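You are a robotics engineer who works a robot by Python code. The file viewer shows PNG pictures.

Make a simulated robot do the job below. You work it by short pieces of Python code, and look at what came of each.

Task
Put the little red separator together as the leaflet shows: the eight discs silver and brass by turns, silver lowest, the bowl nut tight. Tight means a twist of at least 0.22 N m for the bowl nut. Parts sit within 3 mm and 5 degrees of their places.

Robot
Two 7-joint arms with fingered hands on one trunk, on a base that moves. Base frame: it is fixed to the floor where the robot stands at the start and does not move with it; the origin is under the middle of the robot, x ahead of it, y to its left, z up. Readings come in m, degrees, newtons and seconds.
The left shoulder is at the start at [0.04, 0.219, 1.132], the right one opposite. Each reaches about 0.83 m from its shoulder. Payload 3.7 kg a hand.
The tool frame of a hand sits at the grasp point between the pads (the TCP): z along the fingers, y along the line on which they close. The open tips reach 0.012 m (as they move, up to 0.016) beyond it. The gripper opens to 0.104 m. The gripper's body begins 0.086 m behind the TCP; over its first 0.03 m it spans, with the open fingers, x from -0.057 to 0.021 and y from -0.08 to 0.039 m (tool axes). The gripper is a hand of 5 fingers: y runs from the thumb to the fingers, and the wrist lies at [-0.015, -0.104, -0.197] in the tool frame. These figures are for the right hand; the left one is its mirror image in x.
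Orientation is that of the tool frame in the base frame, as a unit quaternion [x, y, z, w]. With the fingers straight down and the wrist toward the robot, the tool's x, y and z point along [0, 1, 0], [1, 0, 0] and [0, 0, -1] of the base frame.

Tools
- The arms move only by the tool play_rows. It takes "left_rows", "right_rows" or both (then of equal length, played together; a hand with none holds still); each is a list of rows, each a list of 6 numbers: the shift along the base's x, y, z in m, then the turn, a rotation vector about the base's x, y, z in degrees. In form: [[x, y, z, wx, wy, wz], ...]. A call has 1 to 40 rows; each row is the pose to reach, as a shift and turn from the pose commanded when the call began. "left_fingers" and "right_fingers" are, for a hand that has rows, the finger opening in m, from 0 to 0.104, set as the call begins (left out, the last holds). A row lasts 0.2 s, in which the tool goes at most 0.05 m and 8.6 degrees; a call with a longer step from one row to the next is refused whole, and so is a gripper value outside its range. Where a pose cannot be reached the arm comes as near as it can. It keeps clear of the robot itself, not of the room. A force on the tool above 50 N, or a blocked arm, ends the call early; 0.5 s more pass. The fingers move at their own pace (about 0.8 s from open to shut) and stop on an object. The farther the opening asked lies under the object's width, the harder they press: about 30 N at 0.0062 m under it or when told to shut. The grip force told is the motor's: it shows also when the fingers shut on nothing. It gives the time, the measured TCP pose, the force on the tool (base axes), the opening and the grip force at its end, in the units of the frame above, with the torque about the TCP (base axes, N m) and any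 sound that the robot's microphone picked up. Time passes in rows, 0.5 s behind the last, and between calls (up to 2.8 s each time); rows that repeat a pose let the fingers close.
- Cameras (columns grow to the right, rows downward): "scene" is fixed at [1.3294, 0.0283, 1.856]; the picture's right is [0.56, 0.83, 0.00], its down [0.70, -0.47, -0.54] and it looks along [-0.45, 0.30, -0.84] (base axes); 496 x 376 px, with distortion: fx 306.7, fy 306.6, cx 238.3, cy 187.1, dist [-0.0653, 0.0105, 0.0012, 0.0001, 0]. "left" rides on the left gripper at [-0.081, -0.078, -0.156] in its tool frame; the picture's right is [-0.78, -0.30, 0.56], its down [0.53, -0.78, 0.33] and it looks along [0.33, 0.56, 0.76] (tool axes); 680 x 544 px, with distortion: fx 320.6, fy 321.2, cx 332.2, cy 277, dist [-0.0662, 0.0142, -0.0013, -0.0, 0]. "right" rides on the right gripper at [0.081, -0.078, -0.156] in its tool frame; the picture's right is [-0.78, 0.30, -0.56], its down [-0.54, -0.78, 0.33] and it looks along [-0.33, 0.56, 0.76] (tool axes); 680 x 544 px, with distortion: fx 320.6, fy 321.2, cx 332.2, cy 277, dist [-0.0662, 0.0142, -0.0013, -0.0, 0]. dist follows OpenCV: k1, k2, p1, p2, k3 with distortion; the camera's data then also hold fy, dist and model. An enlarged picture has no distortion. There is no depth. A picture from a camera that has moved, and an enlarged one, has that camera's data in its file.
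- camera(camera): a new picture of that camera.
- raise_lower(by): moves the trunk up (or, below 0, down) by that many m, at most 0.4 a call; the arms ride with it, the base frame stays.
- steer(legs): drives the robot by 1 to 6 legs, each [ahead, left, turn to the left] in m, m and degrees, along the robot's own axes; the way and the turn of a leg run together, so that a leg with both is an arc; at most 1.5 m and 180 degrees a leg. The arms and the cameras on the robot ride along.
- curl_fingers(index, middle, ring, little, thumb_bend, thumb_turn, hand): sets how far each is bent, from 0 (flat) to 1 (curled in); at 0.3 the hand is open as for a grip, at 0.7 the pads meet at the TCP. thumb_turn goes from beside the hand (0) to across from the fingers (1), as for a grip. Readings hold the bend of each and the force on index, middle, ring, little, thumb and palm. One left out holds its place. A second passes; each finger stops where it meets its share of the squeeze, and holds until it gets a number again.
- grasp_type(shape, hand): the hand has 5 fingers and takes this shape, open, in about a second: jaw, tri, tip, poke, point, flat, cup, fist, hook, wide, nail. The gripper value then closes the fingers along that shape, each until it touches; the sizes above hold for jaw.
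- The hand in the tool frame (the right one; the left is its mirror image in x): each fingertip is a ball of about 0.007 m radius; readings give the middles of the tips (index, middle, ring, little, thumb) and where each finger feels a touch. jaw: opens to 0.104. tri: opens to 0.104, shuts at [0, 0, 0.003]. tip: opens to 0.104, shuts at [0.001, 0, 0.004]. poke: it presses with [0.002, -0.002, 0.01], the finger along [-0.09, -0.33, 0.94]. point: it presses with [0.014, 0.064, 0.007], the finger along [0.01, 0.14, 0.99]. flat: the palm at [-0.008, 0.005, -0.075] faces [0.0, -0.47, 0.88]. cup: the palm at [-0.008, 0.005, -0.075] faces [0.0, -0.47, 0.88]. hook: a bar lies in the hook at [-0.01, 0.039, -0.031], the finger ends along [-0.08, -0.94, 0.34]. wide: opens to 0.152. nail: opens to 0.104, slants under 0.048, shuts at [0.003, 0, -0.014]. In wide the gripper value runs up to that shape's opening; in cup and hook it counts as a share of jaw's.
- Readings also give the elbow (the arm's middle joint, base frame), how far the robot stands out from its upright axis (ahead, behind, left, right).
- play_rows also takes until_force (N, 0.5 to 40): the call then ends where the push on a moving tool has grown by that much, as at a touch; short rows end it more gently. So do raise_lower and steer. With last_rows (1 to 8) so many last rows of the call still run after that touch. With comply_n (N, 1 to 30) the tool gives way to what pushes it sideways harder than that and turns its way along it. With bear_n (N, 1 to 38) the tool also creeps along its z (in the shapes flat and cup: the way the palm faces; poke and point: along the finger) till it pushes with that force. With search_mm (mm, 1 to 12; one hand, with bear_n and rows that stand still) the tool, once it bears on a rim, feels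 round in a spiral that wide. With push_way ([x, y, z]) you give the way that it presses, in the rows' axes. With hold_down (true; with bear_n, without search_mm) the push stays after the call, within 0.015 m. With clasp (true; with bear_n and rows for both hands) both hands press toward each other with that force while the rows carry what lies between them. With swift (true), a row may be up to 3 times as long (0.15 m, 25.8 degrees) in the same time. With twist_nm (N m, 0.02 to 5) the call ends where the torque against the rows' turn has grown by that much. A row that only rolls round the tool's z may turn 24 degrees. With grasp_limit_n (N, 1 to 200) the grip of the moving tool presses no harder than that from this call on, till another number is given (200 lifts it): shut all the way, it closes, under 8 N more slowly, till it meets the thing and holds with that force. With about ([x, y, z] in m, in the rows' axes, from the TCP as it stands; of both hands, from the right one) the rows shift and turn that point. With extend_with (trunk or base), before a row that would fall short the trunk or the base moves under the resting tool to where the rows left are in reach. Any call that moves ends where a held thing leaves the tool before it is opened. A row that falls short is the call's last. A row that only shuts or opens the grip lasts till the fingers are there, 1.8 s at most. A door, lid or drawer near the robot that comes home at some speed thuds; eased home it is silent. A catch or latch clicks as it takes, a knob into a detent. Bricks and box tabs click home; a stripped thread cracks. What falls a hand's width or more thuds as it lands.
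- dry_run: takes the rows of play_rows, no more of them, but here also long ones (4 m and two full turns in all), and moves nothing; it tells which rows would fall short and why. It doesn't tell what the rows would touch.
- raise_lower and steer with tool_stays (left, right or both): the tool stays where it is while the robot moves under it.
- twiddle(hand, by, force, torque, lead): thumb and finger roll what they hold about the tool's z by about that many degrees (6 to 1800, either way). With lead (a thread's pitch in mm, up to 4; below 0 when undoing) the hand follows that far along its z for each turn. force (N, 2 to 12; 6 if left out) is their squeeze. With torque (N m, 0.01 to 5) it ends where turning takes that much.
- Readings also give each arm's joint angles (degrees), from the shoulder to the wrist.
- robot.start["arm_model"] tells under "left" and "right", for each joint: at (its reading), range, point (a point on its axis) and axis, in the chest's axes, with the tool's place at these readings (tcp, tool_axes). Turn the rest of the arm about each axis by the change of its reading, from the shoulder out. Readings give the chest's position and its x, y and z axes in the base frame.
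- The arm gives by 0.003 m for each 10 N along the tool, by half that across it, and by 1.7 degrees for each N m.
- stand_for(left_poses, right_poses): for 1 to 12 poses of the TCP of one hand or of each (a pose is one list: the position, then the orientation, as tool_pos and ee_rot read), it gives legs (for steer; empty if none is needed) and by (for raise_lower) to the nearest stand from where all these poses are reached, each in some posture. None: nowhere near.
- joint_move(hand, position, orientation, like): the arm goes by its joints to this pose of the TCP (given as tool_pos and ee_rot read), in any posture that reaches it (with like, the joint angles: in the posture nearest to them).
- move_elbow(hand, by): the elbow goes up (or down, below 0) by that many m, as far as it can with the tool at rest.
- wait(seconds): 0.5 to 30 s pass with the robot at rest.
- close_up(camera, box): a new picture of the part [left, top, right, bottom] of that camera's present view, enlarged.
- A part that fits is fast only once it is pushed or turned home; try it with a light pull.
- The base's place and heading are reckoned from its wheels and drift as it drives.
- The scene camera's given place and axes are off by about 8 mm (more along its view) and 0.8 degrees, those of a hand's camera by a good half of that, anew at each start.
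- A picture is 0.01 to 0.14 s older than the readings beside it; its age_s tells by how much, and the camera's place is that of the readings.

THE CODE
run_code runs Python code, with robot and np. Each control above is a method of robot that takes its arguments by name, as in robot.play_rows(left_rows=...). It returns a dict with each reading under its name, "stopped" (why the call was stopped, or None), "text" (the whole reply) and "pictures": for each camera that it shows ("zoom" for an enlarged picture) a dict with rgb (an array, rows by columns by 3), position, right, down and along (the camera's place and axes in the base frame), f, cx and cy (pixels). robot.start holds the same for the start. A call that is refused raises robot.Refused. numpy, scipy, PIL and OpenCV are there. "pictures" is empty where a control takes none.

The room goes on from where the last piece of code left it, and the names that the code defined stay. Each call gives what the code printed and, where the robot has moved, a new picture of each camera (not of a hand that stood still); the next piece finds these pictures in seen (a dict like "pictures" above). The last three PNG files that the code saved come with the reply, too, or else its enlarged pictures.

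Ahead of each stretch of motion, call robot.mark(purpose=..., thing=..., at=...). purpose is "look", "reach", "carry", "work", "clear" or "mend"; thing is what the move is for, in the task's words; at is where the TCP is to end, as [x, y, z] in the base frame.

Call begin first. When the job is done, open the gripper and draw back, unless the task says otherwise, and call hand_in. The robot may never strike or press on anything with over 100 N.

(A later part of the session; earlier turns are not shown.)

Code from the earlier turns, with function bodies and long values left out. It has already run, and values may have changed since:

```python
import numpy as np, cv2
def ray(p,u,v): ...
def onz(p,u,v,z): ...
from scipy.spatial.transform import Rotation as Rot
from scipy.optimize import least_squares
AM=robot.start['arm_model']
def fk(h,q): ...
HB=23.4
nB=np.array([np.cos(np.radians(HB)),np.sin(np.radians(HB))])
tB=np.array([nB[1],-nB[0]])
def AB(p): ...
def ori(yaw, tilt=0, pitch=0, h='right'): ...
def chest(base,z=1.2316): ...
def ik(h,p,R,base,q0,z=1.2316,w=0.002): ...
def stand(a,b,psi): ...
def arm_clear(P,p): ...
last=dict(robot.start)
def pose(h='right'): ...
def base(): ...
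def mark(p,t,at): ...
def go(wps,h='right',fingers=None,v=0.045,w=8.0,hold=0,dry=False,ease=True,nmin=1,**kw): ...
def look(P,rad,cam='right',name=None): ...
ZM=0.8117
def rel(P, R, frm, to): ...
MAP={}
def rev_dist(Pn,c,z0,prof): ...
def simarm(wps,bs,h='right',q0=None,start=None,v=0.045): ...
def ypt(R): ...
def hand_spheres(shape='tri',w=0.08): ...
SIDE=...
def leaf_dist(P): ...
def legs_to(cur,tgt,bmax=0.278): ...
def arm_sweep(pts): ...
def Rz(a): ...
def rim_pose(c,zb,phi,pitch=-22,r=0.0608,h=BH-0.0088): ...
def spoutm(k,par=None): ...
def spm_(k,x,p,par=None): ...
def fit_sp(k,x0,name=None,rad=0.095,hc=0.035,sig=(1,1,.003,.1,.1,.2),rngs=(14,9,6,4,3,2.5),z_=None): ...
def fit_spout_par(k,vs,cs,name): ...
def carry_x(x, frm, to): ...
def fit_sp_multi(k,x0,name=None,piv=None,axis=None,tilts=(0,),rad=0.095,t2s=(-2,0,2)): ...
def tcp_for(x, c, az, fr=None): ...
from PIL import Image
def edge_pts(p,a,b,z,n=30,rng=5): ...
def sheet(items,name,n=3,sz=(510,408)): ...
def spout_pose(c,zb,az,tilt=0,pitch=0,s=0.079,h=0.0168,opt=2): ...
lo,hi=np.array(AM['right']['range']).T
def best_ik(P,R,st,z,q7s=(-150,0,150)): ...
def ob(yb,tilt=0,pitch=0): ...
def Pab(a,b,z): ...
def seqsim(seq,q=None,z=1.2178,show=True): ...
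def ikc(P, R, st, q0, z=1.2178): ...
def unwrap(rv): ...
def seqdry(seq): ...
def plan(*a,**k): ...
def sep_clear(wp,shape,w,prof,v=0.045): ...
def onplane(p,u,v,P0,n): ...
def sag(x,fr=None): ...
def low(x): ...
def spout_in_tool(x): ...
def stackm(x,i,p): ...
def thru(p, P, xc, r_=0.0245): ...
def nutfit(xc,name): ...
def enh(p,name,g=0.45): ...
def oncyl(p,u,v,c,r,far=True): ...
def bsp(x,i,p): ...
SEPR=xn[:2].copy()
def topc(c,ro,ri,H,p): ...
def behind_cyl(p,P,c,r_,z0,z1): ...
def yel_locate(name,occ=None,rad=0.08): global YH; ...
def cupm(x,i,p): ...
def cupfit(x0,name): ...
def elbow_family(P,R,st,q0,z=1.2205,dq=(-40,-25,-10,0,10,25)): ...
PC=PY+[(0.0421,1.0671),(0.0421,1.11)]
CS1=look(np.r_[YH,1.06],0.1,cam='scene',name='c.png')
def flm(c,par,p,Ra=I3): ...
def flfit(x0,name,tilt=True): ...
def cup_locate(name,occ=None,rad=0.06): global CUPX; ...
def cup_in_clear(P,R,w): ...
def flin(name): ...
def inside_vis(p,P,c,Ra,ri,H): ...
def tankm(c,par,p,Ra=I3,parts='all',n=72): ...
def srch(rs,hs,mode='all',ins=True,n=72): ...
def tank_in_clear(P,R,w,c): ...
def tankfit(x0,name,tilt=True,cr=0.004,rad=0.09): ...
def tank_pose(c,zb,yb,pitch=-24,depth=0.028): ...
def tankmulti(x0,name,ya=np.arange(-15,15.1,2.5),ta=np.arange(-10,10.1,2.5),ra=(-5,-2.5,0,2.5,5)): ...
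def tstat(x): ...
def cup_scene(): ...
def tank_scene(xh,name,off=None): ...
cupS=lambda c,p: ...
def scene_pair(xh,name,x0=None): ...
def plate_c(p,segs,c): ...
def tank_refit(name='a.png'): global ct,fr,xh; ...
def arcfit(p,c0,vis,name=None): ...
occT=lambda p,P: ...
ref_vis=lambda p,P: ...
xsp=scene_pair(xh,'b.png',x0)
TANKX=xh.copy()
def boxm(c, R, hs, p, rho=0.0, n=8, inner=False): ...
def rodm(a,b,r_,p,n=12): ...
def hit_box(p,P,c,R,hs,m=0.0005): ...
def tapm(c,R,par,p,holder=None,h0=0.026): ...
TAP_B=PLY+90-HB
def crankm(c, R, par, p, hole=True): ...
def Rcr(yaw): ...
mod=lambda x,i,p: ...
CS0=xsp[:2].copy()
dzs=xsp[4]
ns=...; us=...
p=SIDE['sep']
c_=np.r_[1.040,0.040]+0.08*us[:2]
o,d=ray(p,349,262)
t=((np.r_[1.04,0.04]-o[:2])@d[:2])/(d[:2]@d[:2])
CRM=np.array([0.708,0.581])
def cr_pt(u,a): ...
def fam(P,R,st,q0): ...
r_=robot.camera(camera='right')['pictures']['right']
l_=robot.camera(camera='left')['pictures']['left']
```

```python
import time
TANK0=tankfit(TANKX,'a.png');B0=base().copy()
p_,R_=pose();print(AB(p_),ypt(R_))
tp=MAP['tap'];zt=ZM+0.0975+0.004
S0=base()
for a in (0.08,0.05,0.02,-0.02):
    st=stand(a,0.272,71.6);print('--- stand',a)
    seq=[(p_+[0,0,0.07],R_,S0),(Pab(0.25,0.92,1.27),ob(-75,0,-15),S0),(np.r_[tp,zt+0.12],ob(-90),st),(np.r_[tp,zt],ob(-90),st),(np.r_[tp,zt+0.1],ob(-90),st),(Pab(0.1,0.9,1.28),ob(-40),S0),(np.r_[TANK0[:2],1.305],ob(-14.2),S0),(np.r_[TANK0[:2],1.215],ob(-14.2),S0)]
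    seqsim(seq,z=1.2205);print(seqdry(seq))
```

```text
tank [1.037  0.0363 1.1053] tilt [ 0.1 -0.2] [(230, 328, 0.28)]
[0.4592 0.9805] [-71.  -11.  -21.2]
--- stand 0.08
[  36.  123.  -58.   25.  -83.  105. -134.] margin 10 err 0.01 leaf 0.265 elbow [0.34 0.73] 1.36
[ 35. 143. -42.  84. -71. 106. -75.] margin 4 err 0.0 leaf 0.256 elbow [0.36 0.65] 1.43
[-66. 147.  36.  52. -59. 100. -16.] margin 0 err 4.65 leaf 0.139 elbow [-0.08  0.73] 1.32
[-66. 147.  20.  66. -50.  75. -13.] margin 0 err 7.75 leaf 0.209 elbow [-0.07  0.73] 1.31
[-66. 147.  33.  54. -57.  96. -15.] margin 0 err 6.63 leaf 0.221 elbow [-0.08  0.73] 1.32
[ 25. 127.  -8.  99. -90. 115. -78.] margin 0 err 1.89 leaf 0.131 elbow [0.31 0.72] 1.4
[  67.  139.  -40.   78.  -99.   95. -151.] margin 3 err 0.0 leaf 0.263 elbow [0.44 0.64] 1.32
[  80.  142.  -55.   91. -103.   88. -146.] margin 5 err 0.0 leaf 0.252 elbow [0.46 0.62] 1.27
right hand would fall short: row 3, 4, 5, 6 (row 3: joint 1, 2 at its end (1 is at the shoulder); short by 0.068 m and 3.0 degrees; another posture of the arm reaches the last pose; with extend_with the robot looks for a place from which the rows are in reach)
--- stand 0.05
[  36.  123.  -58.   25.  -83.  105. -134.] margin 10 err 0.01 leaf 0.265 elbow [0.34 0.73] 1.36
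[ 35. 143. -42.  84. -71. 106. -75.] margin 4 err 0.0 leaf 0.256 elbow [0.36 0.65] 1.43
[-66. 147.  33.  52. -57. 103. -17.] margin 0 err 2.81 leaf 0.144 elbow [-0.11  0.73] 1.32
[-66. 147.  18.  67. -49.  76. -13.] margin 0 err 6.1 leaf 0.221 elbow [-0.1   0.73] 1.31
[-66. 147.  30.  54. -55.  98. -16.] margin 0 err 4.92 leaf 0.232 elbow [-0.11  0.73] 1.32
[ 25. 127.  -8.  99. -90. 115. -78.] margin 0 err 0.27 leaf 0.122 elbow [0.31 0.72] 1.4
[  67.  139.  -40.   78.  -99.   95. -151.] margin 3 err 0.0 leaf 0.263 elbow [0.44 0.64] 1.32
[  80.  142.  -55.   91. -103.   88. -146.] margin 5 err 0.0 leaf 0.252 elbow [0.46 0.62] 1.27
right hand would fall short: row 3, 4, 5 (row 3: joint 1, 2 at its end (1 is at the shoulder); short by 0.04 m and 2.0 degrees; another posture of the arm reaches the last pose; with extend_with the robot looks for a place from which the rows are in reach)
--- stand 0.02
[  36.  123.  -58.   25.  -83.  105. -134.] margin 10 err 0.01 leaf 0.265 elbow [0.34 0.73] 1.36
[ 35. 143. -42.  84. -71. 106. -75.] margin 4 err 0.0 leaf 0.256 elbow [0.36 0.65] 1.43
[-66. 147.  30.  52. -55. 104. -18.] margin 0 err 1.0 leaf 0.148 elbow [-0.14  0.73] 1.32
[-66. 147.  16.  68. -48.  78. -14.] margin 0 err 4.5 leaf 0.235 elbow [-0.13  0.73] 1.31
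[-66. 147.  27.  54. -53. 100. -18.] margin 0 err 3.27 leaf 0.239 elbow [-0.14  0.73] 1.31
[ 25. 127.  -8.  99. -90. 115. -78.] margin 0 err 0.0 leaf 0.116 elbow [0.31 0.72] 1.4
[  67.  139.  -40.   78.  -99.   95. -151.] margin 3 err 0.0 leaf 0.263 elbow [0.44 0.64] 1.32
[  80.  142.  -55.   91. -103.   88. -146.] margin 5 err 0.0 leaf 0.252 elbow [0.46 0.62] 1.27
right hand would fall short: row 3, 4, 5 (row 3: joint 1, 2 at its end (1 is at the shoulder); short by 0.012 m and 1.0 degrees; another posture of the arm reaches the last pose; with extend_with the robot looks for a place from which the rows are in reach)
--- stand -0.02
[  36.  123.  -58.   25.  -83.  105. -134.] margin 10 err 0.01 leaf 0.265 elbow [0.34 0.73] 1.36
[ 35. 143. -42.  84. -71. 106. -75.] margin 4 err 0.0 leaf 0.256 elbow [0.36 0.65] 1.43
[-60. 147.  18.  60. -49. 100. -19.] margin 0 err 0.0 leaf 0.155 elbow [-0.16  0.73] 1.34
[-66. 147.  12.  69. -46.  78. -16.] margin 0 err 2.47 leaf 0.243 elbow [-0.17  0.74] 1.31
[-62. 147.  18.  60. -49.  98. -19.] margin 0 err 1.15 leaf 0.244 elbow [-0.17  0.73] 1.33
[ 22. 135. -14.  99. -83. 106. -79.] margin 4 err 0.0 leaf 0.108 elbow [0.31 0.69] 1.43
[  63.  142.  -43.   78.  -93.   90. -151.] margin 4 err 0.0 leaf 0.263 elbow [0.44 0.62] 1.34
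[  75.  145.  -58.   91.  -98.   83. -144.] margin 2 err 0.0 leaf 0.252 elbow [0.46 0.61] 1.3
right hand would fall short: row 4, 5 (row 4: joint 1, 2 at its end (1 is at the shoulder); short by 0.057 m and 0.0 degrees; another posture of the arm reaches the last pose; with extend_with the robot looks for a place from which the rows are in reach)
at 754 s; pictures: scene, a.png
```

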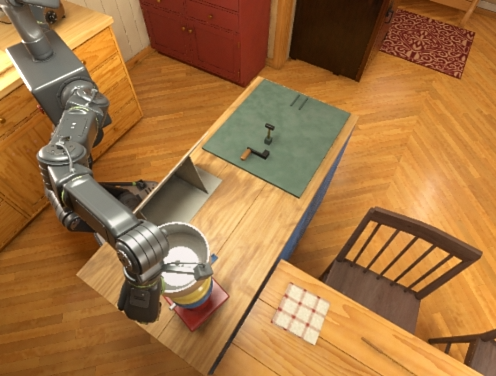

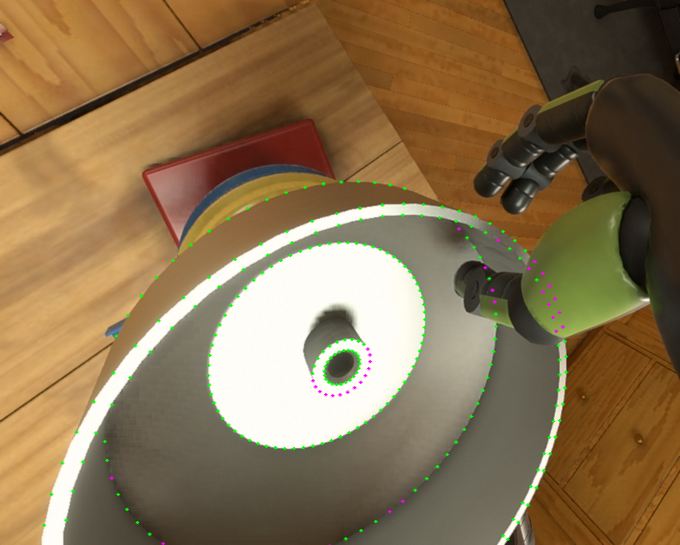

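```python
print(AM['left']['range'],AM['right']['range'])
def wf(h,q,st,z):
    c,Rc=chest(st,z);a,b,P=fk(h,q);return Rc@a+c,Rc@b,P@Rc.T+c
print(wf('left',np.array(last['left_joint angles']),base(),1.2205)[0],last['left_tool_pos'])
for a in (0.11,0.08,0.05,0.02,-0.02):
    st=stand(a,0.272,71.6);print('--- stand',a)
    for P,R in ((np.r_[tp,zt+0.05],ob(-90)),(np.r_[tp,zt],ob(-90))):
        for e in elbow_family(P,R,st,np.array([100,70,-110,50,-90,70,-20.]),dq=(-25,-10,5,20)): print('  ',e)
        print()
```

```text
[[-66.0, 170.0], [-23.0, 147.0], [-147.0, 147.0], [2.0, 144.0], [-164.0, 164.0], [-115.0, 115.0], [-172.0, 172.0]] [[-66.0, 170.0], [-23.0, 147.0], [-147.0, 147.0], [2.0, 144.0], [-164.0, 164.0], [-115.0, 115.0], [-172.0, 172.0]]
[-0.1929  0.2924  1.2902] [-0.196, 0.2903, 1.2871]
--- stand 0.11
   ([88, 16, -135, 8, -64, 108, -32], 3.09, 0.172, [-0.13, 0.66], 1.19)
   ([87, 16, -120, 8, -79, 109, -31], 3.09, 0.172, [-0.13, 0.66], 1.19)
   ([86, 17, -105, 8, -93, 110, -31], 3.09, 0.172, [-0.13, 0.66], 1.19)
   ([85, 17, -90, 8, -108, 111, -32], 3.09, 0.172, [-0.13, 0.66], 1.19)

   ([83, 16, -135, 8, -63, 103, -30], 3.5, 0.154, [-0.12, 0.66], 1.17)
   ([82, 16, -120, 8, -77, 104, -30], 3.5, 0.154, [-0.12, 0.66], 1.17)
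   ([81, 17, -105, 8, -92, 105, -30], 3.5, 0.154, [-0.12, 0.66], 1.17)
   ([81, 17, -90, 8, -107, 106, -30], 3.5, 0.154, [-0.12, 0.66], 1.17)

--- stand 0.08
   ([87, 17, -135, 8, -64, 111, -33], 1.39, 0.177, [-0.15, 0.67], 1.19)
   ([86, 18, -120, 8, -79, 112, -33], 1.39, 0.177, [-0.15, 0.67], 1.19)
   ([86, 18, -105, 8, -94, 113, -33], 1.39, 0.177, [-0.15, 0.67], 1.19)
   ([85, 18, -90, 8, -108, 114, -33], 1.39, 0.177, [-0.15, 0.67], 1.19)

   ([83, 17, -135, 8, -63, 106, -32], 1.83, 0.16, [-0.15, 0.67], 1.17)
   ([82, 18, -120, 8, -78, 106, -31], 1.83, 0.16, [-0.15, 0.67], 1.17)
   ([81, 18, -105, 8, -92, 107, -31], 1.83, 0.16, [-0.15, 0.67], 1.17)
   ([80, 18, -90, 8, -107, 108, -31], 1.83, 0.16, [-0.15, 0.67], 1.17)

--- stand 0.05
   ([91, 24, -135, 21, -64, 110, -28], 0.0, 0.184, [-0.16, 0.7], 1.21)
   ([89, 25, -120, 21, -78, 112, -27], 0.0, 0.177, [-0.16, 0.7], 1.21)
   ([87, 26, -106, 21, -91, 115, -27], 0.0, 0.169, [-0.16, 0.7], 1.2)
   ([87, 27, -105, 22, -92, 115, -26], 0.08, 0.167, [-0.15, 0.7], 1.2)

   ([82, 19, -135, 8, -63, 108, -33], 0.18, 0.168, [-0.17, 0.67], 1.16)
   ([81, 19, -120, 8, -78, 109, -33], 0.18, 0.168, [-0.17, 0.67], 1.16)
   ([80, 20, -105, 8, -92, 110, -33], 0.18, 0.168, [-0.17, 0.67], 1.16)
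   ([79, 20, -90, 8, -107, 111, -33], 0.18, 0.168, [-0.17, 0.67], 1.16)

--- stand 0.02
   ([99, 33, -135, 43, -65, 105, -18], 0.0, 0.195, [-0.15, 0.73], 1.25)
   ([94, 36, -120, 43, -77, 110, -17], 0.0, 0.177, [-0.14, 0.74], 1.23)
   ([89, 38, -105, 43, -89, 115, -16], 0.0, 0.16, [-0.14, 0.75], 1.21)
   ([89, 38, -104, 43, -89, 115, -16], 0.05, 0.159, [-0.14, 0.75], 1.21)

   ([92, 31, -135, 38, -65, 101, -19], 0.0, 0.176, [-0.16, 0.73], 1.22)
   ([88, 34, -120, 38, -77, 106, -18], 0.0, 0.16, [-0.15, 0.73], 1.2)
   ([84, 35, -105, 38, -89, 110, -17], 0.0, 0.143, [-0.15, 0.74], 1.19)
   ([79, 36, -90, 38, -101, 114, -18], 0.0, 0.127, [-0.14, 0.74], 1.17)

--- stand -0.02
   ([104, 43, -135, 59, -69, 103, -12], 0.0, 0.203, [-0.15, 0.76], 1.27)
   ([98, 46, -120, 59, -78, 109, -10], 0.0, 0.181, [-0.14, 0.77], 1.24)
   ([91, 48, -105, 59, -88, 115, -9], 0.0, 0.159, [-0.13, 0.78], 1.22)
   ([90, 48, -104, 59, -88, 115, -9], 0.04, 0.157, [-0.13, 0.78], 1.22)

   ([97, 41, -135, 55, -68, 98, -12], 0.0, 0.186, [-0.16, 0.76], 1.24)
   ([92, 44, -120, 55, -79, 104, -11], 0.0, 0.164, [-0.15, 0.77], 1.22)
   ([85, 46, -105, 55, -88, 109, -10], 0.0, 0.143, [-0.14, 0.77], 1.19)
   ([78, 47, -90, 55, -98, 115, -10], 0.0, 0.123, [-0.13, 0.77], 1.17)
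at 754 s; pictures: none, as the robot has not moved
```

```python
def ikg(h,P,R,st,z,q0,leafw=1.0,mw=0.004):
    c,Rc=chest(st,z);pl=Rc.T@(np.array(P)-c);Rl=Rc.T@R;q0=np.clip(np.array(q0,float),lo+1,hi-1)
    def f(q):
        a,b,J=fk(h,q);m=np.minimum(q-lo,hi-q);cl=arm_clear(J@Rc.T+c,Rc@a+c)
        return np.r_[(a-pl)*100,Rot.from_matrix(b@Rl.T).as_rotvec()*20,(q-q0)*0.0003,np.maximum(0,30-m)*mw,max(0,0.14-cl)*2*leafw]
    s=least_squares(f,q0,bounds=(lo,hi),max_nfev=40);q=s.x;a,b,J=wf(h,q,st,z)
    return q,np.linalg.norm(s.fun[:6]),np.minimum(q-lo,hi-q).min(),arm_clear(J,a),J
def bestg(h,P,R,st,z,q7s=(-120,0,120)):
    out=[];s=1 if h=='right' else -1
    for q7 in q7s:
        q,e,m,cl,J=ikg(h,P,R,st,z,[90,60,-100*s*SG,60,-90*s*SG,80*s*SG6,q7])
        if e<0.15: out.append((min(m/15,cl/0.11),q.round().astype(int).tolist(),round(m),round(float(cl),3)))
    return max(out)[1:] if out else None
print(AM['left']['at'],AM['right']['at'])
print(np.round(AM['left']['axis'],2).tolist());print(np.round(AM['right']['axis'],2).tolist())
```

```text
[81.02, 78.04, -20.15, 98.51, 84.45, -115.3, 13.76] [113.85, 16.17, -74.14, 102.79, -99.97, 104.33, -96.35]
[[0.0, -1.0, -0.0], [0.15, -0.0, 0.99], [-0.2, -0.98, 0.03], [0.85, -0.19, -0.48], [-0.44, 0.22, -0.87], [-0.19, -0.97, -0.15], [-0.6, -0.0, 0.8]]
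[[0.0, -1.0, -0.0], [0.41, 0.0, -0.91], [0.88, -0.28, 0.39], [-0.46, -0.26, 0.85], [-0.06, 0.96, 0.27], [-0.79, 0.11, -0.6], [0.6, 0.0, -0.8]]
at 754 s; pictures: none, as the robot has not moved
```

```python
def bestg(h,P,R,st,z,q7s=(-120,0,120),alt=False):
    out=[]
    for q7 in q7s:
      for q56 in ([(-90,80),(90,-80)] if alt else [(-90,80)]):
        q,e,m,cl,J=ikg(h,P,R,st,z,[90,60,-100,60,*q56,q7])
        if e<0.15: out.append((min(m/15,cl/0.11),q.round().astype(int).tolist(),round(m),round(float(cl),3)))
    return max(out)[1:] if out else None
def obl(yb,tilt=0,pitch=0): return ori(yb+HB,tilt,pitch,h='left')
PCk=Pab(-0.1945,0.809,ZM+0.016);PT=np.r_[tp,zt]
t0=time.time()
for psi in (0,20,40):
    for a in (-0.35,-0.25,-0.15,-0.05):
        st=stand(a,0.272,psi)
        print(psi,a,'L',bestg('left',PCk,obl(-90),st,1.2205,(-120,60)),'| R-90',bestg('right',PT,ob(-90),st,1.2205,(-30,)),'| R+90',bestg('right',PT,ob(90),st,1.2205,(-160,150)))
print(time.time()-t0)
```

```text
0 -0.35 L ([69, -20, -88, 12, -66, 56, 107], 3, 0.201) | R-90 ([82, -21, -117, 15, -98, 99, -53], 2, 0.269) | R+90 ([85, 14, -106, 47, -45, 58, 107], 37, 0.108)
0 -0.25 L ([67, 6, -86, 47, -75, 54, 119], 29, 0.201) | R-90 None | R+90 ([85, -2, -111, 33, -39, 57, 109], 21, 0.105)
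0 -0.15 L ([63, 20, -77, 58, -80, 60, 115], 43, 0.201) | R-90 None | R+90 None
0 -0.05 L ([62, 31, -76, 59, -74, 64, 105], 51, 0.201) | R-90 None | R+90 None
20 -0.35 L None | R-90 ([95, 17, -124, 66, -87, 97, -25], 18, 0.215) | R+90 ([96, 47, -122, 78, -41, 42, 113], 25, 0.115)
20 -0.25 L None | R-90 ([88, -2, -121, 38, -85, 102, -32], 13, 0.203) | R+90 ([91, 35, -115, 71, -49, 41, 125], 32, 0.105)
20 -0.15 L None | R-90 None | R+90 ([93, 16, -123, 56, -36, 39, 124], 24, 0.108)
20 -0.05 L None | R-90 None | R+90 ([83, -6, -112, 20, -40, 52, 121], 17, 0.085)
40 -0.35 L None | R-90 ([99, 51, -124, 90, -92, 99, -12], 16, 0.198) | R+90 ([98, 83, -119, 96, -59, 43, 123], 28, 0.105)
40 -0.25 L None | R-90 ([96, 32, -124, 73, -83, 99, -13], 16, 0.197) | R+90 ([98, 68, -122, 93, -60, 35, 135], 25, 0.111)
40 -0.15 L None | R-90 ([91, 13, -124, 45, -78, 102, -21], 13, 0.181) | R+90 ([97, 51, -122, 83, -58, 31, 143], 25, 0.117)
40 -0.05 L None | R-90 None | R+90 ([93, 34, -119, 67, -54, 33, 144], 28, 0.113)
6.028957366943359
at 754 s; pictures: none, as the robot has not moved
```

```python
SC=TANK0[:2].copy();print(us,ns,AB(us),AB(ns))
u3=np.r_[us[:2],0]
def RG3(u,a,pitch=0):
    # right hand that holds the socket block: z=-u, x=a; pitch turns about the pinch line
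    z=-u;x=a;y=np.cross(z,x);return np.c_[x,y,z]@Rot.from_euler('y',pitch,degrees=True).as_matrix()
Z3=np.array([0,0,1.])
PS=np.r_[SC,0.885]+u3*0.082
for psi in (0,20,40,60):
    for a in (0.25,0.35,0.45,0.55):
        st=stand(a,0.272,psi)
        print(psi,a,'tapHi',bestg('right',np.r_[SC,1.305],ob(-14.2),st,1.2205,(-120,)),'| G3',bestg('right',PS,RG3(u3,Z3),st,1.2205,(-60,60),True),'| low',bestg('right',PS,RG3(u3,Z3),st,1.05,(-60,60),True))
```

```text
[ 0.1599 -0.9871  0.    ] [-0.9871 -0.1599  0.    ] [ 0.9694 -0.2453] [-0.2453 -0.9694]
0 0.25 tapHi None | G3 None | low ([79, 46, -107, 63, -127, -33, -54], 37, 0.248)
0 0.35 tapHi None | G3 ([41, 9, -17, 28, 134, -44, -33], 26, 0.242) | low ([60, 39, -73, 71, 28, 13, 130], 42, 0.248)
0 0.45 tapHi None | G3 ([57, 9, -103, 29, -115, -39, -71], 27, 0.248) | low ([55, 25, -63, 71, 30, 1, 117], 48, 0.248)
0 0.55 tapHi None | G3 None | low ([71, 15, -93, 64, -62, -19, -130], 38, 0.248)
20 0.25 tapHi ([126, 35, -102, 55, -100, 91, -132], 24, 0.313) | G3 ([46, 57, -96, 50, 64, 54, 114], 48, 0.248) | low ([53, 79, -80, 83, 56, 30, 116], 56, 0.248)
20 0.35 tapHi ([124, 20, -106, 43, -96, 89, -128], 26, 0.313) | G3 ([48, 52, -94, 61, 75, 45, 97], 53, 0.248) | low ([65, 71, -92, 91, 88, 25, 84], 53, 0.248)
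20 0.45 tapHi None | G3 ([47, 43, -87, 63, 82, 38, 82], 60, 0.248) | low ([64, 60, -88, 93, -63, -25, -129], 43, 0.248)
20 0.55 tapHi None | G3 ([48, 30, -84, 57, 90, 34, 70], 53, 0.248) | low ([72, 45, -97, 88, -46, -33, -142], 30, 0.248)
40 0.25 tapHi ([145, 64, -113, 76, -108, 103, -128], 12, 0.301) | G3 ([35, 76, -112, 61, -88, -75, -74], 35, 0.229) | low ([76, 108, -117, 91, -112, -44, -70], 30, 0.248)
40 0.35 tapHi ([142, 50, -120, 71, -99, 97, -118], 18, 0.313) | G3 ([44, 74, -112, 73, 97, 67, 91], 35, 0.248) | low ([79, 101, -117, 102, 89, 37, 85], 30, 0.248)
40 0.45 tapHi ([135, 35, -121, 58, -93, 94, -114], 21, 0.313) | G3 ([48, 67, -107, 78, -76, -60, -103], 40, 0.248) | low ([77, 89, -112, 107, -66, -40, -119], 35, 0.248)
40 0.55 tapHi ([123, 15, -112, 29, -97, 95, -121], 20, 0.313) | G3 ([27, 55, -65, 77, -80, -42, -120], 52, 0.248) | low ([69, 75, -100, 105, 132, 44, 42], 32, 0.248)
60 0.25 tapHi ([38, 126, -18, 86, -93, 93, -128], 21, 0.3) | G3 ([-3, 76, -109, 57, -58, -100, -64], 15, 0.126) | low ([77, 132, -129, 88, -116, -56, -64], 15, 0.215)
60 0.35 tapHi None | G3 ([-26, 17, 61, 75, 134, -45, -17], 30, 0.229) | low ([74, 128, -125, 103, -99, -48, -84], 19, 0.239)
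60 0.45 tapHi ([150, 65, -119, 79, -112, 112, -113], 3, 0.313) | G3 ([-23, 15, 49, 84, 134, -30, -19], 30, 0.248) | low ([68, 117, -118, 112, 104, 50, 74], 29, 0.248)
60 0.55 tapHi ([142, 49, -123, 64, -103, 104, -107], 11, 0.313) | G3 ([38, 76, -107, 87, 120, 75, 72], 40, 0.248) | low ([76, 105, -117, 115, 124, 51, 53], 29, 0.248)
at 754 s; pictures: none, as the robot has not moved
```

```python
s=robot.camera(camera='scene')['pictures']['scene']
for uv in [(243,84),(268,62),(152,45),(276,60),(358,78)]: print(uv,AB(onz(s,*uv,0)).round(2))
for uv in [(259,76),(358,116),(203,148)]: print(uv,AB(onz(s,*uv,0.8)).round(2))
def bl(P,R,st,z):
    q,e,m,cl,J=ikg('left',P,R,st,z,[67,6,-86,47,105,-54,-61]);return (q.round().astype(int).tolist(),round(m),round(float(cl),3)) if e<.15 else None
print(obl(-90,-20)[:,2],AB(obl(-90,-20)[:,2]))
for psi in (5,10,15,20):
    for a in (-0.32,-0.28,-0.24):
        st=stand(a,0.272,psi)
        print(psi,a,'L',bl(PCk,obl(-90,-20),st,1.2205),'| R-90',bestg('right',PT,ob(-90),st,1.2205,(-30,)),bestg('right',PT+[0,0,.06],ob(-90),st,1.2205,(-30,)))
Image.fromarray(s['rgb']).resize((992,752)).save('a.png')
```

```text
(243, 84) [-1.5  0. ]
(268, 62) [-1.92  0.03]
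(152, 45) [-1.53 -1.16]
(276, 60) [-2.    0.08]
(358, 78) [-2.18  0.88]
(259, 76) [-0.74  0.57]
(358, 116) [-0.74  1.13]
(203, 148) [-0.16  0.62]
[ 0.3139  0.1358 -0.9397] [-0.     0.342]
5 -0.32 L ([65, -4, -90, 54, 80, -37, -47], 19, 0.196) | R-90 ([84, -17, -118, 22, -95, 100, -47], 6, 0.246) ([93, -13, -120, 31, -88, 104, -45], 10, 0.256)
5 -0.28 L ([66, 3, -91, 61, 80, -37, -47], 26, 0.196) | R-90 None None
5 -0.24 L ([65, 10, -89, 67, 81, -37, -50], 33, 0.196) | R-90 None None
10 -0.32 L ([65, -12, -90, 46, 85, -38, -56], 11, 0.196) | R-90 ([88, -5, -120, 39, -90, 100, -37], 15, 0.224) ([97, -4, -122, 45, -84, 103, -37], 12, 0.248)
10 -0.28 L ([65, -4, -90, 54, 85, -38, -55], 19, 0.196) | R-90 ([83, -17, -118, 17, -94, 102, -46], 6, 0.239) ([92, -13, -120, 28, -87, 106, -43], 9, 0.246)
10 -0.24 L ([66, 2, -90, 60, 86, -38, -56], 25, 0.196) | R-90 None None
15 -0.32 L ([64, -21, -90, 36, 91, -39, -66], 2, 0.196) | R-90 ([91, 4, -122, 50, -87, 98, -31], 17, 0.216) ([100, 5, -124, 55, -81, 101, -32], 14, 0.246)
15 -0.28 L ([65, -12, -90, 46, 90, -39, -63], 11, 0.196) | R-90 ([88, -5, -121, 37, -88, 101, -35], 14, 0.213) ([96, -3, -123, 43, -82, 104, -35], 11, 0.237)
15 -0.24 L ([65, -5, -90, 52, 91, -39, -64], 18, 0.196) | R-90 None ([90, -14, -120, 22, -87, 108, -43], 7, 0.238)
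20 -0.32 L None | R-90 ([94, 12, -124, 59, -85, 98, -26], 17, 0.211) ([102, 13, -125, 63, -80, 101, -27], 14, 0.245)
20 -0.28 L ([64, -21, -90, 35, 95, -41, -73], 2, 0.196) | R-90 ([91, 4, -123, 49, -84, 99, -28], 16, 0.206) ([99, 5, -125, 53, -79, 102, -29], 13, 0.237)
20 -0.24 L ([65, -13, -90, 43, 95, -41, -72], 10, 0.196) | R-90 ([87, -5, -121, 34, -86, 102, -34], 13, 0.204) ([95, -3, -123, 40, -80, 106, -33], 9, 0.227)
at 754 s; pictures: a.png
```

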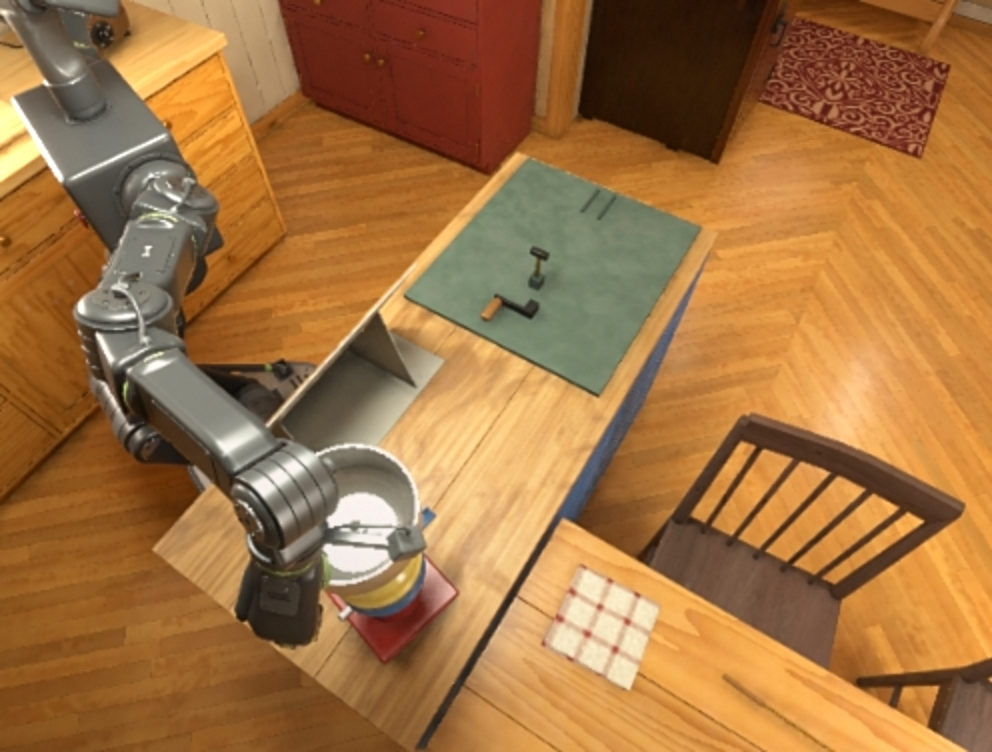

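```python
S1=stand(-0.31,0.272,11);S0=base()
p_,R_=pose();qn=np.array(last['right_joint angles'],float)
PCT=PC[:-1]+[(0.0421,1.105),(0.05,1.112),(0.080,1.137),(0.0805,1.189)]
def jsim(h,q0,q1,st,z=1.2205,n=16,shape='tri',w=0.06,show=True):
    S=hand_spheres(shape,w).copy()
    if h=='left': S[:,0]*=-1
    for t in np.linspace(0,1,n+1):
        q=q0+(q1-q0)*t;P,R,J=wf(h,q,st,z);W=S[:,:3]@R.T+P
        if show: print(round(t,2),AB(P).round(3),P[2].round(3),'arm-leaf',round(arm_clear(J,P),3),'hand-leaf',round((leaf_dist(W)-S[:,3]).min(),3),'hand-sep',round(float((rev_dist(W,SEPR,0,PCT)-S[:,3]).min()),3),'elbow',AB(J[3]).round(2),J[3][2].round(2))
qa,e,J=ik('right',p_+[0,0,0.075],R_,S0,qn,z=1.2205,w=0.004);print(qa.round(),e)
for zz in (1.02,1.1):
    qb,e,m,cl,J=ikg('right',np.r_[tp,zz],ob(-90),S1,1.2205,[97,-4,-122,45,-84,103,-37]);print(qb.round(),e,m)
    jsim('right',qa,qb,S0,n=10)
```

```text
[  34.  123.  -57.   23.  -81.  105. -135.] 0.012300063297014472
[ 102.   -4. -123.   45.  -79.  106.  -38.] 0.001711042933837254 9.358818125946826
0.0 [0.459 0.98 ] 1.234 arm-leaf 0.266 hand-leaf 0.268 hand-sep 0.034 elbow [0.34 0.73] 1.36
0.1 [0.401 1.002] 1.113 arm-leaf 0.219 hand-leaf 0.231 hand-sep -0.047 elbow [0.32 0.77] 1.3
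0.2 [0.313 1.005] 1.011 arm-leaf 0.17 hand-leaf 0.228 hand-sep -0.021 elbow [0.29 0.79] 1.24
0.3 [0.207 0.988] 0.934 arm-leaf 0.131 hand-leaf 0.231 hand-sep 0.037 elbow [0.23 0.81] 1.2
0.4 [0.091 0.954] 0.886 arm-leaf 0.106 hand-leaf 0.225 hand-sep 0.149 elbow [0.17 0.81] 1.17
0.5 [-0.023  0.905] 0.866 arm-leaf 0.092 hand-leaf 0.186 hand-sep 0.269 elbow [0.1 0.8] 1.15
0.6 [-0.126  0.845] 0.871 arm-leaf 0.083 hand-leaf 0.141 hand-sep 0.386 elbow [0.03 0.77] 1.16
0.7 [-0.214  0.776] 0.894 arm-leaf 0.094 hand-leaf 0.126 hand-sep 0.494 elbow [-0.03  0.74] 1.18
0.8 [-0.284  0.704] 0.93 arm-leaf 0.157 hand-leaf 0.163 hand-sep 0.585 elbow [-0.08  0.69] 1.21
0.9 [-0.334  0.632] 0.974 arm-leaf 0.226 hand-leaf 0.228 hand-sep 0.654 elbow [-0.12  0.63] 1.24
1.0 [-0.367  0.562] 1.02 arm-leaf 0.293 hand-leaf 0.288 hand-sep 0.712 elbow [-0.13  0.56] 1.28
[ 110.   -5. -125.   42.  -75.  111.  -44.] 0.0022234325750784085 3.915471130966722
0.0 [0.459 0.98 ] 1.234 arm-leaf 0.266 hand-leaf 0.268 hand-sep 0.034 elbow [0.34 0.73] 1.36
0.1 [0.398 1.001] 1.112 arm-leaf 0.218 hand-leaf 0.23 hand-sep -0.047 elbow [0.32 0.77] 1.3
0.2 [0.306 1.002] 1.012 arm-leaf 0.169 hand-leaf 0.226 hand-sep -0.019 elbow [0.29 0.79] 1.24
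0.3 [0.193 0.985] 0.942 arm-leaf 0.132 hand-leaf 0.228 hand-sep 0.046 elbow [0.23 0.81] 1.2
0.4 [0.073 0.951] 0.903 arm-leaf 0.11 hand-leaf 0.218 hand-sep 0.163 elbow [0.16 0.81] 1.17
0.5 [-0.043  0.902] 0.895 arm-leaf 0.102 hand-leaf 0.179 hand-sep 0.286 elbow [0.09 0.8 ] 1.16
0.6 [-0.147  0.841] 0.912 arm-leaf 0.103 hand-leaf 0.13 hand-sep 0.404 elbow [0.02 0.77] 1.18
0.7 [-0.233  0.773] 0.947 arm-leaf 0.128 hand-leaf 0.126 hand-sep 0.507 elbow [-0.04  0.73] 1.2
0.8 [-0.297  0.702] 0.994 arm-leaf 0.19 hand-leaf 0.177 hand-sep 0.587 elbow [-0.08  0.68] 1.24
0.9 [-0.341  0.631] 1.047 arm-leaf 0.26 hand-leaf 0.244 hand-sep 0.655 elbow [-0.11  0.62] 1.28
1.0 [-0.367  0.562] 1.1 arm-leaf 0.307 hand-leaf 0.307 hand-sep 0.711 elbow [-0.12  0.55] 1.32
at 754 s; pictures: none, as the robot has not moved
```

```python
PPRE,RPRE=rel(np.r_[tp,1.03],ob(-90),S1,S0);print(AB(PPRE),ypt(RPRE))
up=p_+[0,0,0.07]
cands={
'a':[(up,R_),(Pab(0.3,0.9,1.25),ob(-65,0,-15)),(Pab(-0.05,0.82,1.2),ob(-50)),(PPRE,RPRE)],
'b':[(up,R_),(Pab(0.3,0.85,1.24),ob(-50,0,-25)),(Pab(-0.05,0.8,1.17),ob(-30,0,-20)),(PPRE,RPRE)],
'c':[(up,R_),(Pab(0.3,0.98,1.24),ob(-50,0,0)),(Pab(0.1,0.98,1.12),ob(-30,0,0)),(Pab(-0.2,0.85,1.05),ob(-30,0,0)),(PPRE,RPRE)],
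'd':[(up,R_),(Pab(0.3,0.98,1.24),ob(-40,0,15)),(Pab(0.1,0.98,1.2),ob(-10,0,20)),(Pab(-0.2,0.85,1.15),ob(-20,0,10)),(PPRE,RPRE)],
}
for k,wp in cands.items():
    print(k);go(wp,dry=True)
print()
for Pe,Re in ((Pab(0.25,0.95,1.25),ob(-55,0,-5)),(Pab(0.15,0.92,1.24),ob(-45,0,0))):
  for e in elbow_family(Pe,Re,S0,np.array([125,70,-130,70,-95,100,-90.]),dq=(-10,10,30,50)): print(e)
```

```text
[-0.3667  0.5623] [-29.5   0.   -0. ]
a
30 rows: right hand would fall short: row 24, 25, 26, 27, 28, 29, 30 (row 24: joint 2, 6 at its end (1 is at the shoulder); short by 0.024 m and 1.0 degrees; another posture of the arm reaches the last pose; with extend_with the robot looks for a place from which the rows are in reach)
right fingertips at the last pose, as now bent (base frame): [[0.395, 0.565, 1.026], [0.393, 0.548, 1.026], [0.362, 0.535, 1.086], [0.36, 0.523, 1.092], [0.349, 0.561, 1.027]]
b
31 rows: right hand would fall short: row 26, 27, 28, 29, 30, 31 (row 26: joint 1, 2 at its end (1 is at the shoulder); short by 0.008 m and 0.0 degrees; another posture of the arm reaches the last pose; with extend_with the robot looks for a place from which the rows are in reach)
right fingertips at the last pose, as now bent (base frame): [[0.395, 0.565, 1.026], [0.393, 0.548, 1.026], [0.362, 0.535, 1.086], [0.36, 0.523, 1.092], [0.349, 0.561, 1.027]]
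c
31 rows: every row is in reach
d
30 rows: right hand would fall short: row 25, 26, 27, 28, 29, 30 (row 25: joint 1, 2, 6 at its end (1 is at the shoulder); short by 0.044 m and 2.0 degrees; another posture of the arm reaches the last pose; with extend_with the robot looks for a place from which the rows are in reach)
right fingertips at the last pose, as now bent (base frame): [[0.395, 0.565, 1.026], [0.393, 0.548, 1.026], [0.362, 0.535, 1.086], [0.36, 0.523, 1.092], [0.349, 0.561, 1.027]]

([155, 60, -147, 2, -119, 115, -139], 10.74, 0.259, [0.18, 0.78], 1.37)
([155, 60, -144, 2, -122, 115, -139], 10.74, 0.259, [0.18, 0.78], 1.37)
([154, 60, -117, 2, -149, 115, -139], 10.76, 0.262, [0.18, 0.77], 1.37)
([154, 60, -101, 2, -164, 115, -139], 10.77, 0.262, [0.18, 0.77], 1.38)
([170, 73, -147, 60, -118, 115, -108], 13.54, 0.231, [0.24, 0.79], 1.32)
([170, 73, -147, 60, -118, 115, -108], 13.54, 0.231, [0.24, 0.79], 1.32)
([170, 73, -147, 60, -118, 115, -108], 13.54, 0.231, [0.24, 0.79], 1.32)
([170, 73, -147, 60, -118, 115, -108], 13.54, 0.231, [0.24, 0.79], 1.32)
at 754 s; pictures: scene
```

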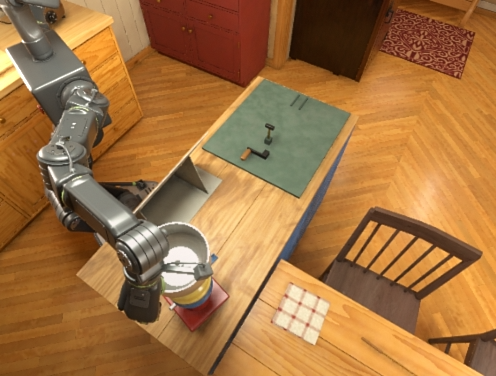

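```python
def dryx(wp,extra,h='right',frm=None):
    rows=plan(wp,h);p0,R0_=pose(h)
    for P,R,st in extra:
        P,R=rel(P,R,st,base());rows.append(np.r_[P-p0,Rot.from_matrix(R@R0_.T).as_rotvec(degrees=True)].tolist())
    rows=np.array(rows);rows[:,3:]=unwrap(rows[:,3:]);print(len(rows),robot.dry_run(**{h+'_rows':rows.round(4).tolist()})['text'].split('\n')[0])
S2=stand(0.33,0.272,22)
ex=[(PT,ob(-90),S1),(PT+[0,0,0.07],ob(-90),S1),(Pab(-0.2,0.8,1.15),ob(-50),S1),(np.r_[SC,1.305],ob(-14.2),S2),(np.r_[SC,1.215],ob(-14.2),S2)]
cands={'c':cands['c'],
'e':[(up,R_),(Pab(0.3,0.97,1.235),ob(-55,0,-8)),(Pab(0.1,0.95,1.13),ob(-35,0,0)),(Pab(-0.2,0.82,1.07),ob(-30,0,0)),(PPRE,RPRE)],
'f':[(up,R_),(Pab(0.3,0.97,1.235),ob(-55,0,-8)),(Pab(0.1,0.95,1.09),ob(-35,0,0)),(Pab(-0.2,0.82,1.04),ob(-30,0,0)),(PPRE,RPRE)]}
for k,wp in cands.items():
    print(k);dryx(wp,ex);dryx(wp,[(PT,ob(-90),stand(0.0,0.272,71.6))]);simarm(wp,S0);print(sep_clear(wp,'tri',0.03,PCT)[:16])
```

```text
c
36 every row is in reach
32 every row is in reach
arm axis to leaflet 0.148 at 18 / 31 ik err 12.31 q end [-66. 147.  64.  96. -87.  85. -23.] elbow [-0.02  0.73] 1.32
[-0.015, 0.011, 0.026, 0.028, 0.033, 0.037, 0.04, 0.036, 0.045, 0.064, 0.08, 0.106, 0.136, 0.17, 0.208, 0.248]
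e
37 right hand would fall short: row 26, 27, 28, 29, 30, 31, 32, 33, 34, 35, 36, 37 (row 26: joint 1, 2 at its end (1 is at the shoulder); short by 0.022 m and 0.0 degrees; another posture of the arm reaches the last pose; with extend_with the robot looks for a place from which the rows are in reach)
33 right hand would fall short: row 26, 27, 28, 29, 30, 31, 32, 33 (row 26: joint 1, 2 at its end (1 is at the shoulder); short by 0.022 m and 0.0 degrees; another posture of the arm reaches the last pose; with extend_with the robot looks for a place from which the rows are in reach)
arm axis to leaflet 0.129 at 19 / 32 ik err 12.31 q end [-66. 147.  64.  96. -87.  85. -23.] elbow [-0.02  0.73] 1.32
[-0.016, 0.011, 0.025, 0.024, 0.027, 0.029, 0.031, 0.029, 0.036, 0.053, 0.072, 0.097, 0.125, 0.156, 0.19, 0.227]
f
38 every row is in reach
34 every row is in reach
arm axis to leaflet 0.117 at 19 / 33 ik err 12.31 q end [-66. 147.  64.  96. -87.  85. -23.] elbow [-0.02  0.73] 1.32
[-0.016, 0.011, 0.025, 0.024, 0.027, 0.029, 0.031, 0.029, 0.028, 0.04, 0.054, 0.074, 0.098, 0.128, 0.16, 0.195]
at 754 s; pictures: scene
```

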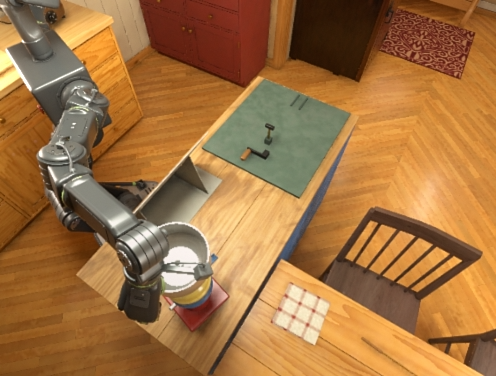

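```python
wp=cands['c'];rows=np.array(plan(wp))
for i in (8,11,14,17,20,23,26,30):
    P=p_+rows[i,:3];R=Rot.from_rotvec(rows[i,3:],degrees=True).as_matrix()@R_
    print(i,AB(P).round(2),P[2].round(2),[(e[0][0],e[0][1],e[0][2],e[0][5],e[1],e[2],e[4]) for e in elbow_family(P,R,S0,np.array([110,70,-110,70,-95,100,-90.]),dq=(-20,0,20,40))])
```

```text
8 [0.23 0.98] 1.22 [(69, 118, -44, 115, 0.15, 0.216, 1.28), (68, 118, -44, 115, 0.11, 0.216, 1.28), (68, 118, -44, 115, 0.08, 0.217, 1.28), (68, 118, -44, 115, 0.04, 0.217, 1.28)]
11 [0.13 0.98] 1.14 [(98, 105, -74, 115, 0.25, 0.149, 1.22), (97, 105, -73, 115, 0.17, 0.151, 1.22), (95, 105, -72, 115, 0.08, 0.152, 1.22), (93, 105, -70, 115, 0.0, 0.156, 1.22)]
14 [0.03 0.97] 1.1 [(146, 92, -130, 115, 0.0, 0.148, 1.21), (125, 92, -110, 114, 0.0, 0.151, 1.22), (104, 92, -90, 113, 0.0, 0.154, 1.22), (84, 92, -70, 113, 0.0, 0.157, 1.23)]
17 [-0.09  0.93] 1.07 [(127, 69, -130, 103, 0.0, 0.155, 1.29), (112, 72, -110, 109, 0.0, 0.155, 1.26), (97, 73, -90, 113, 0.0, 0.155, 1.23), (90, 73, -82, 115, 0.06, 0.155, 1.22)]
20 [-0.19  0.86] 1.05 [(119, 49, -130, 99, 0.0, 0.154, 1.31), (107, 54, -110, 108, 0.0, 0.154, 1.27), (94, 55, -91, 115, 0.0, 0.154, 1.23), (94, 55, -90, 115, 0.06, 0.154, 1.23)]
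23 [-0.25  0.78] 1.04 [(115, 34, -130, 98, 0.0, 0.184, 1.32), (104, 39, -110, 109, 0.0, 0.184, 1.28), (97, 41, -98, 115, 0.02, 0.179, 1.25), (97, 41, -97, 115, 0.06, 0.179, 1.25)]
26 [-0.31  0.68] 1.03 [(111, 16, -130, 99, 0.0, 0.249, 1.32), (102, 21, -110, 110, 0.0, 0.222, 1.28), (97, 23, -101, 115, 0.02, 0.199, 1.25), (97, 23, -101, 115, 0.06, 0.199, 1.25)]
30 [-0.37  0.56] 1.03 [(105, -5, -130, 104, 0.0, 0.304, 1.29), (98, -1, -110, 112, 0.0, 0.276, 1.26), (96, -1, -103, 115, 0.03, 0.267, 1.25), (96, 0, -103, 115, 0.07, 0.266, 1.25)]
at 754 s; pictures: none, as the robot has not moved
```

```python
mark('clear','tank',up);r=go([(up,R_)],v=0.03,until_force=None) if False else go([(up,R_)],v=0.03)
TANK1=tankfit(TANK0,'a.png')
wp=[(Pab(0.3,0.98,1.24),ob(-50,0,0)),(Pab(0.1,0.98,1.12),ob(-30,0,0)),(Pab(-0.2,0.85,1.05),ob(-30,0,0)),(PPRE,RPRE)]
dryx(wp,ex);print(sep_clear(wp,'tri',0.04,PCT)[:12])
```

```text
t 755.2 stop: None | pos [ 1.0848 -0.0327  1.2296] F [-0.6  0.1  0.1] w 0.03 gf 0.0
   q [  31.8  120.2  -55.5   17.2  -82.7  104.9 -138.3] elbow AB [0.325 0.739] 1.3504 base [0.3064, -0.0192, 94.9] chest z 1.2197
tank [1.0387 0.0343 1.105 ] tilt [ 0.1 -0. ] [(298, 330, 0.27)]
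32 every row is in reach
[0.024, 0.027, 0.033, 0.037, 0.04, 0.034, 0.049, 0.068, 0.092, 0.122, 0.157, 0.198]
at 755 s; pictures: scene, right, a.png
```

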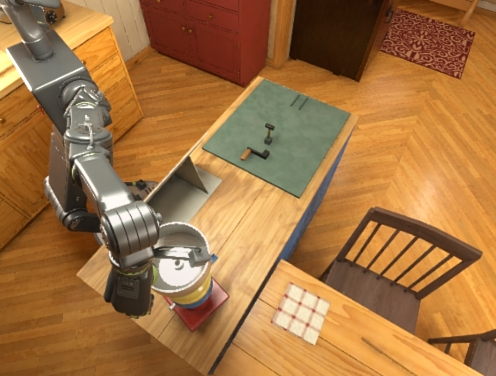

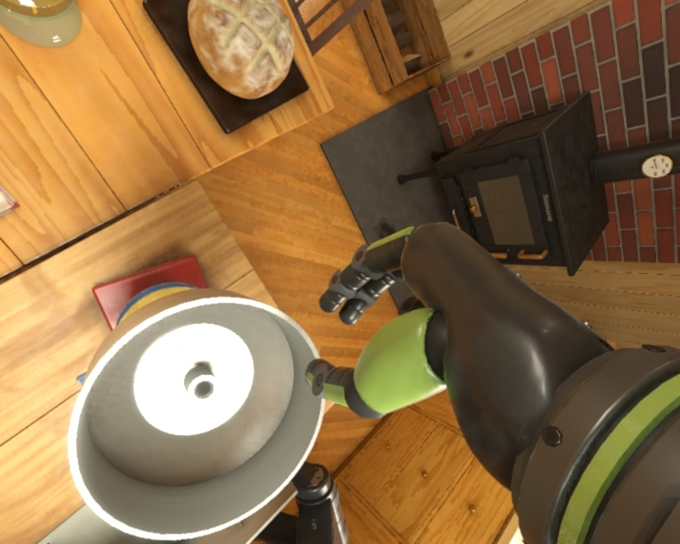

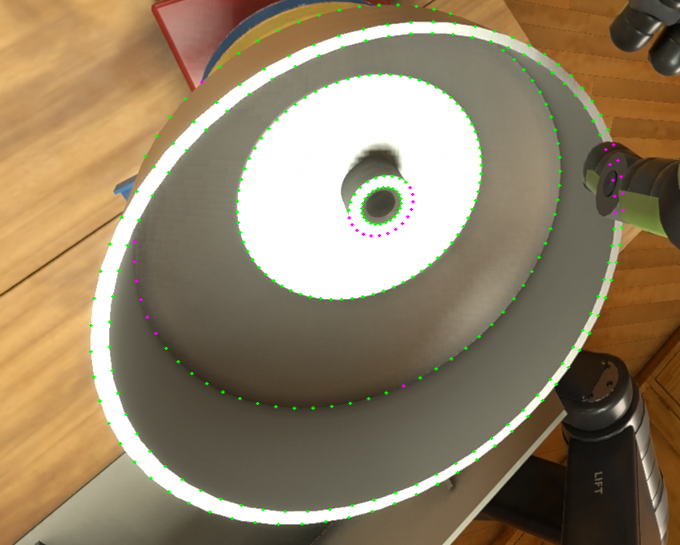

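```python
mark('reach','tap',np.r_[tp,zt]);r=go(wp,fingers=0.045)
legs,pts=legs_to(base(),S1);print(legs,arm_sweep(pts))
q=np.array(last['right_joint angles']);ql=np.array(last['left_joint angles'])
for s_ in pts[::max(1,len(pts)//8)]:
    P,R,J=wf('right',q,s_,1.22);Pl,Rl,Jl=wf('left',ql,s_,1.22);print(AB(s_).round(3),round(s_[2]-HB),'R',AB(P).round(2),P[2].round(2),'L',AB(Pl).round(2),AB(Jl[3]).round(2))
```

```text
t 763.3 stop: None | pos [0.3702 0.5607 1.0299] F [0.7 1.1 0.3] w 0.0439 gf 0.2
   q [ 100.8   -0.2 -114.6   48.2  -86.7  109.8  -36.9] elbow AB [-0.132  0.572] 1.2741 base [0.3064, -0.0192, 94.9] chest z 1.2212
[[0.3092319001340621, 0.355114472308057, -60.5]] 0.253
[0.139 0.274] 72 R [-0.36  0.57] 1.03 L [-0.34 -0.06] [-0.13 -0.19]
[0.105 0.255] 66 R [-0.37  0.59] 1.03 L [-0.4  -0.03] [-0.21 -0.18]
[0.069 0.24 ] 61 R [-0.37  0.62] 1.03 L [-0.46 -0.  ] [-0.28 -0.17]
[0.031 0.228] 56 R [-0.38  0.64] 1.03 L [-0.52  0.03] [-0.35 -0.15]
[-0.007  0.219] 51 R [-0.38  0.67] 1.03 L [-0.57  0.07] [-0.42 -0.12]
[-0.046  0.214] 46 R [-0.37  0.69] 1.03 L [-0.62  0.12] [-0.49 -0.09]
[-0.085  0.212] 41 R [-0.37  0.72] 1.03 L [-0.67  0.17] [-0.55 -0.05]
[-0.124  0.214] 36 R [-0.36  0.74] 1.03 L [-0.71  0.22] [-0.61 -0.01]
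[-0.163  0.219] 31 R [-0.35  0.77] 1.03 L [-0.75  0.28] [-0.67  0.04]
[-0.202  0.227] 26 R [-0.34  0.79] 1.03 L [-0.78  0.34] [-0.72  0.09]
[-0.239  0.239] 21 R [-0.33  0.81] 1.03 L [-0.8  0.4] [-0.77  0.15]
[-0.275  0.254] 16 R [-0.32  0.83] 1.03 L [-0.82  0.46] [-0.81  0.21]
[-0.31   0.272] 11 R [-0.3   0.85] 1.03 L [-0.84  0.53] [-0.85  0.28]
at 763 s; pictures: scene, right
```

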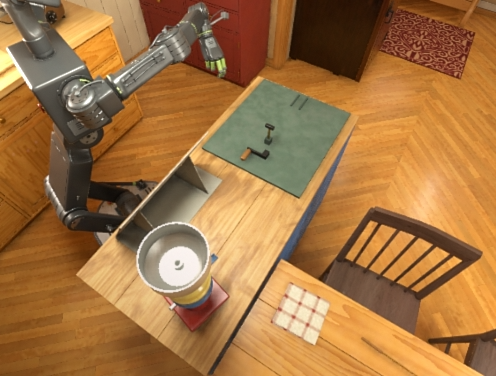

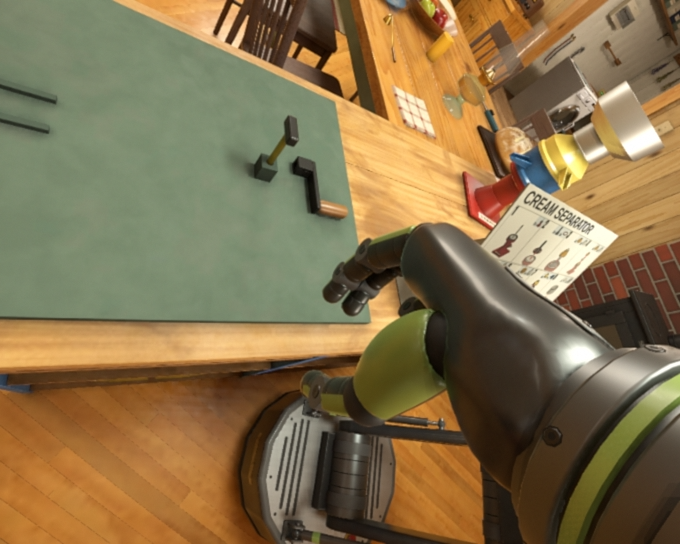

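```python
Z_CR0=look(Pab(-0.215,0.845,0.822),0.06,name='a.png');Z_TP0=look(np.r_[tp,0.87],0.065,name='b.png');Z_ST0=look(np.r_[SC,1.07],0.15,name='c.png')
print(AB(np.array(Z_CR0['position'])),Z_CR0['position'])
```

```text
[-0.4799  0.5355] [0.3009 0.6531 1.1914]
at 763 s; pictures: a.png, b.png, c.png
```

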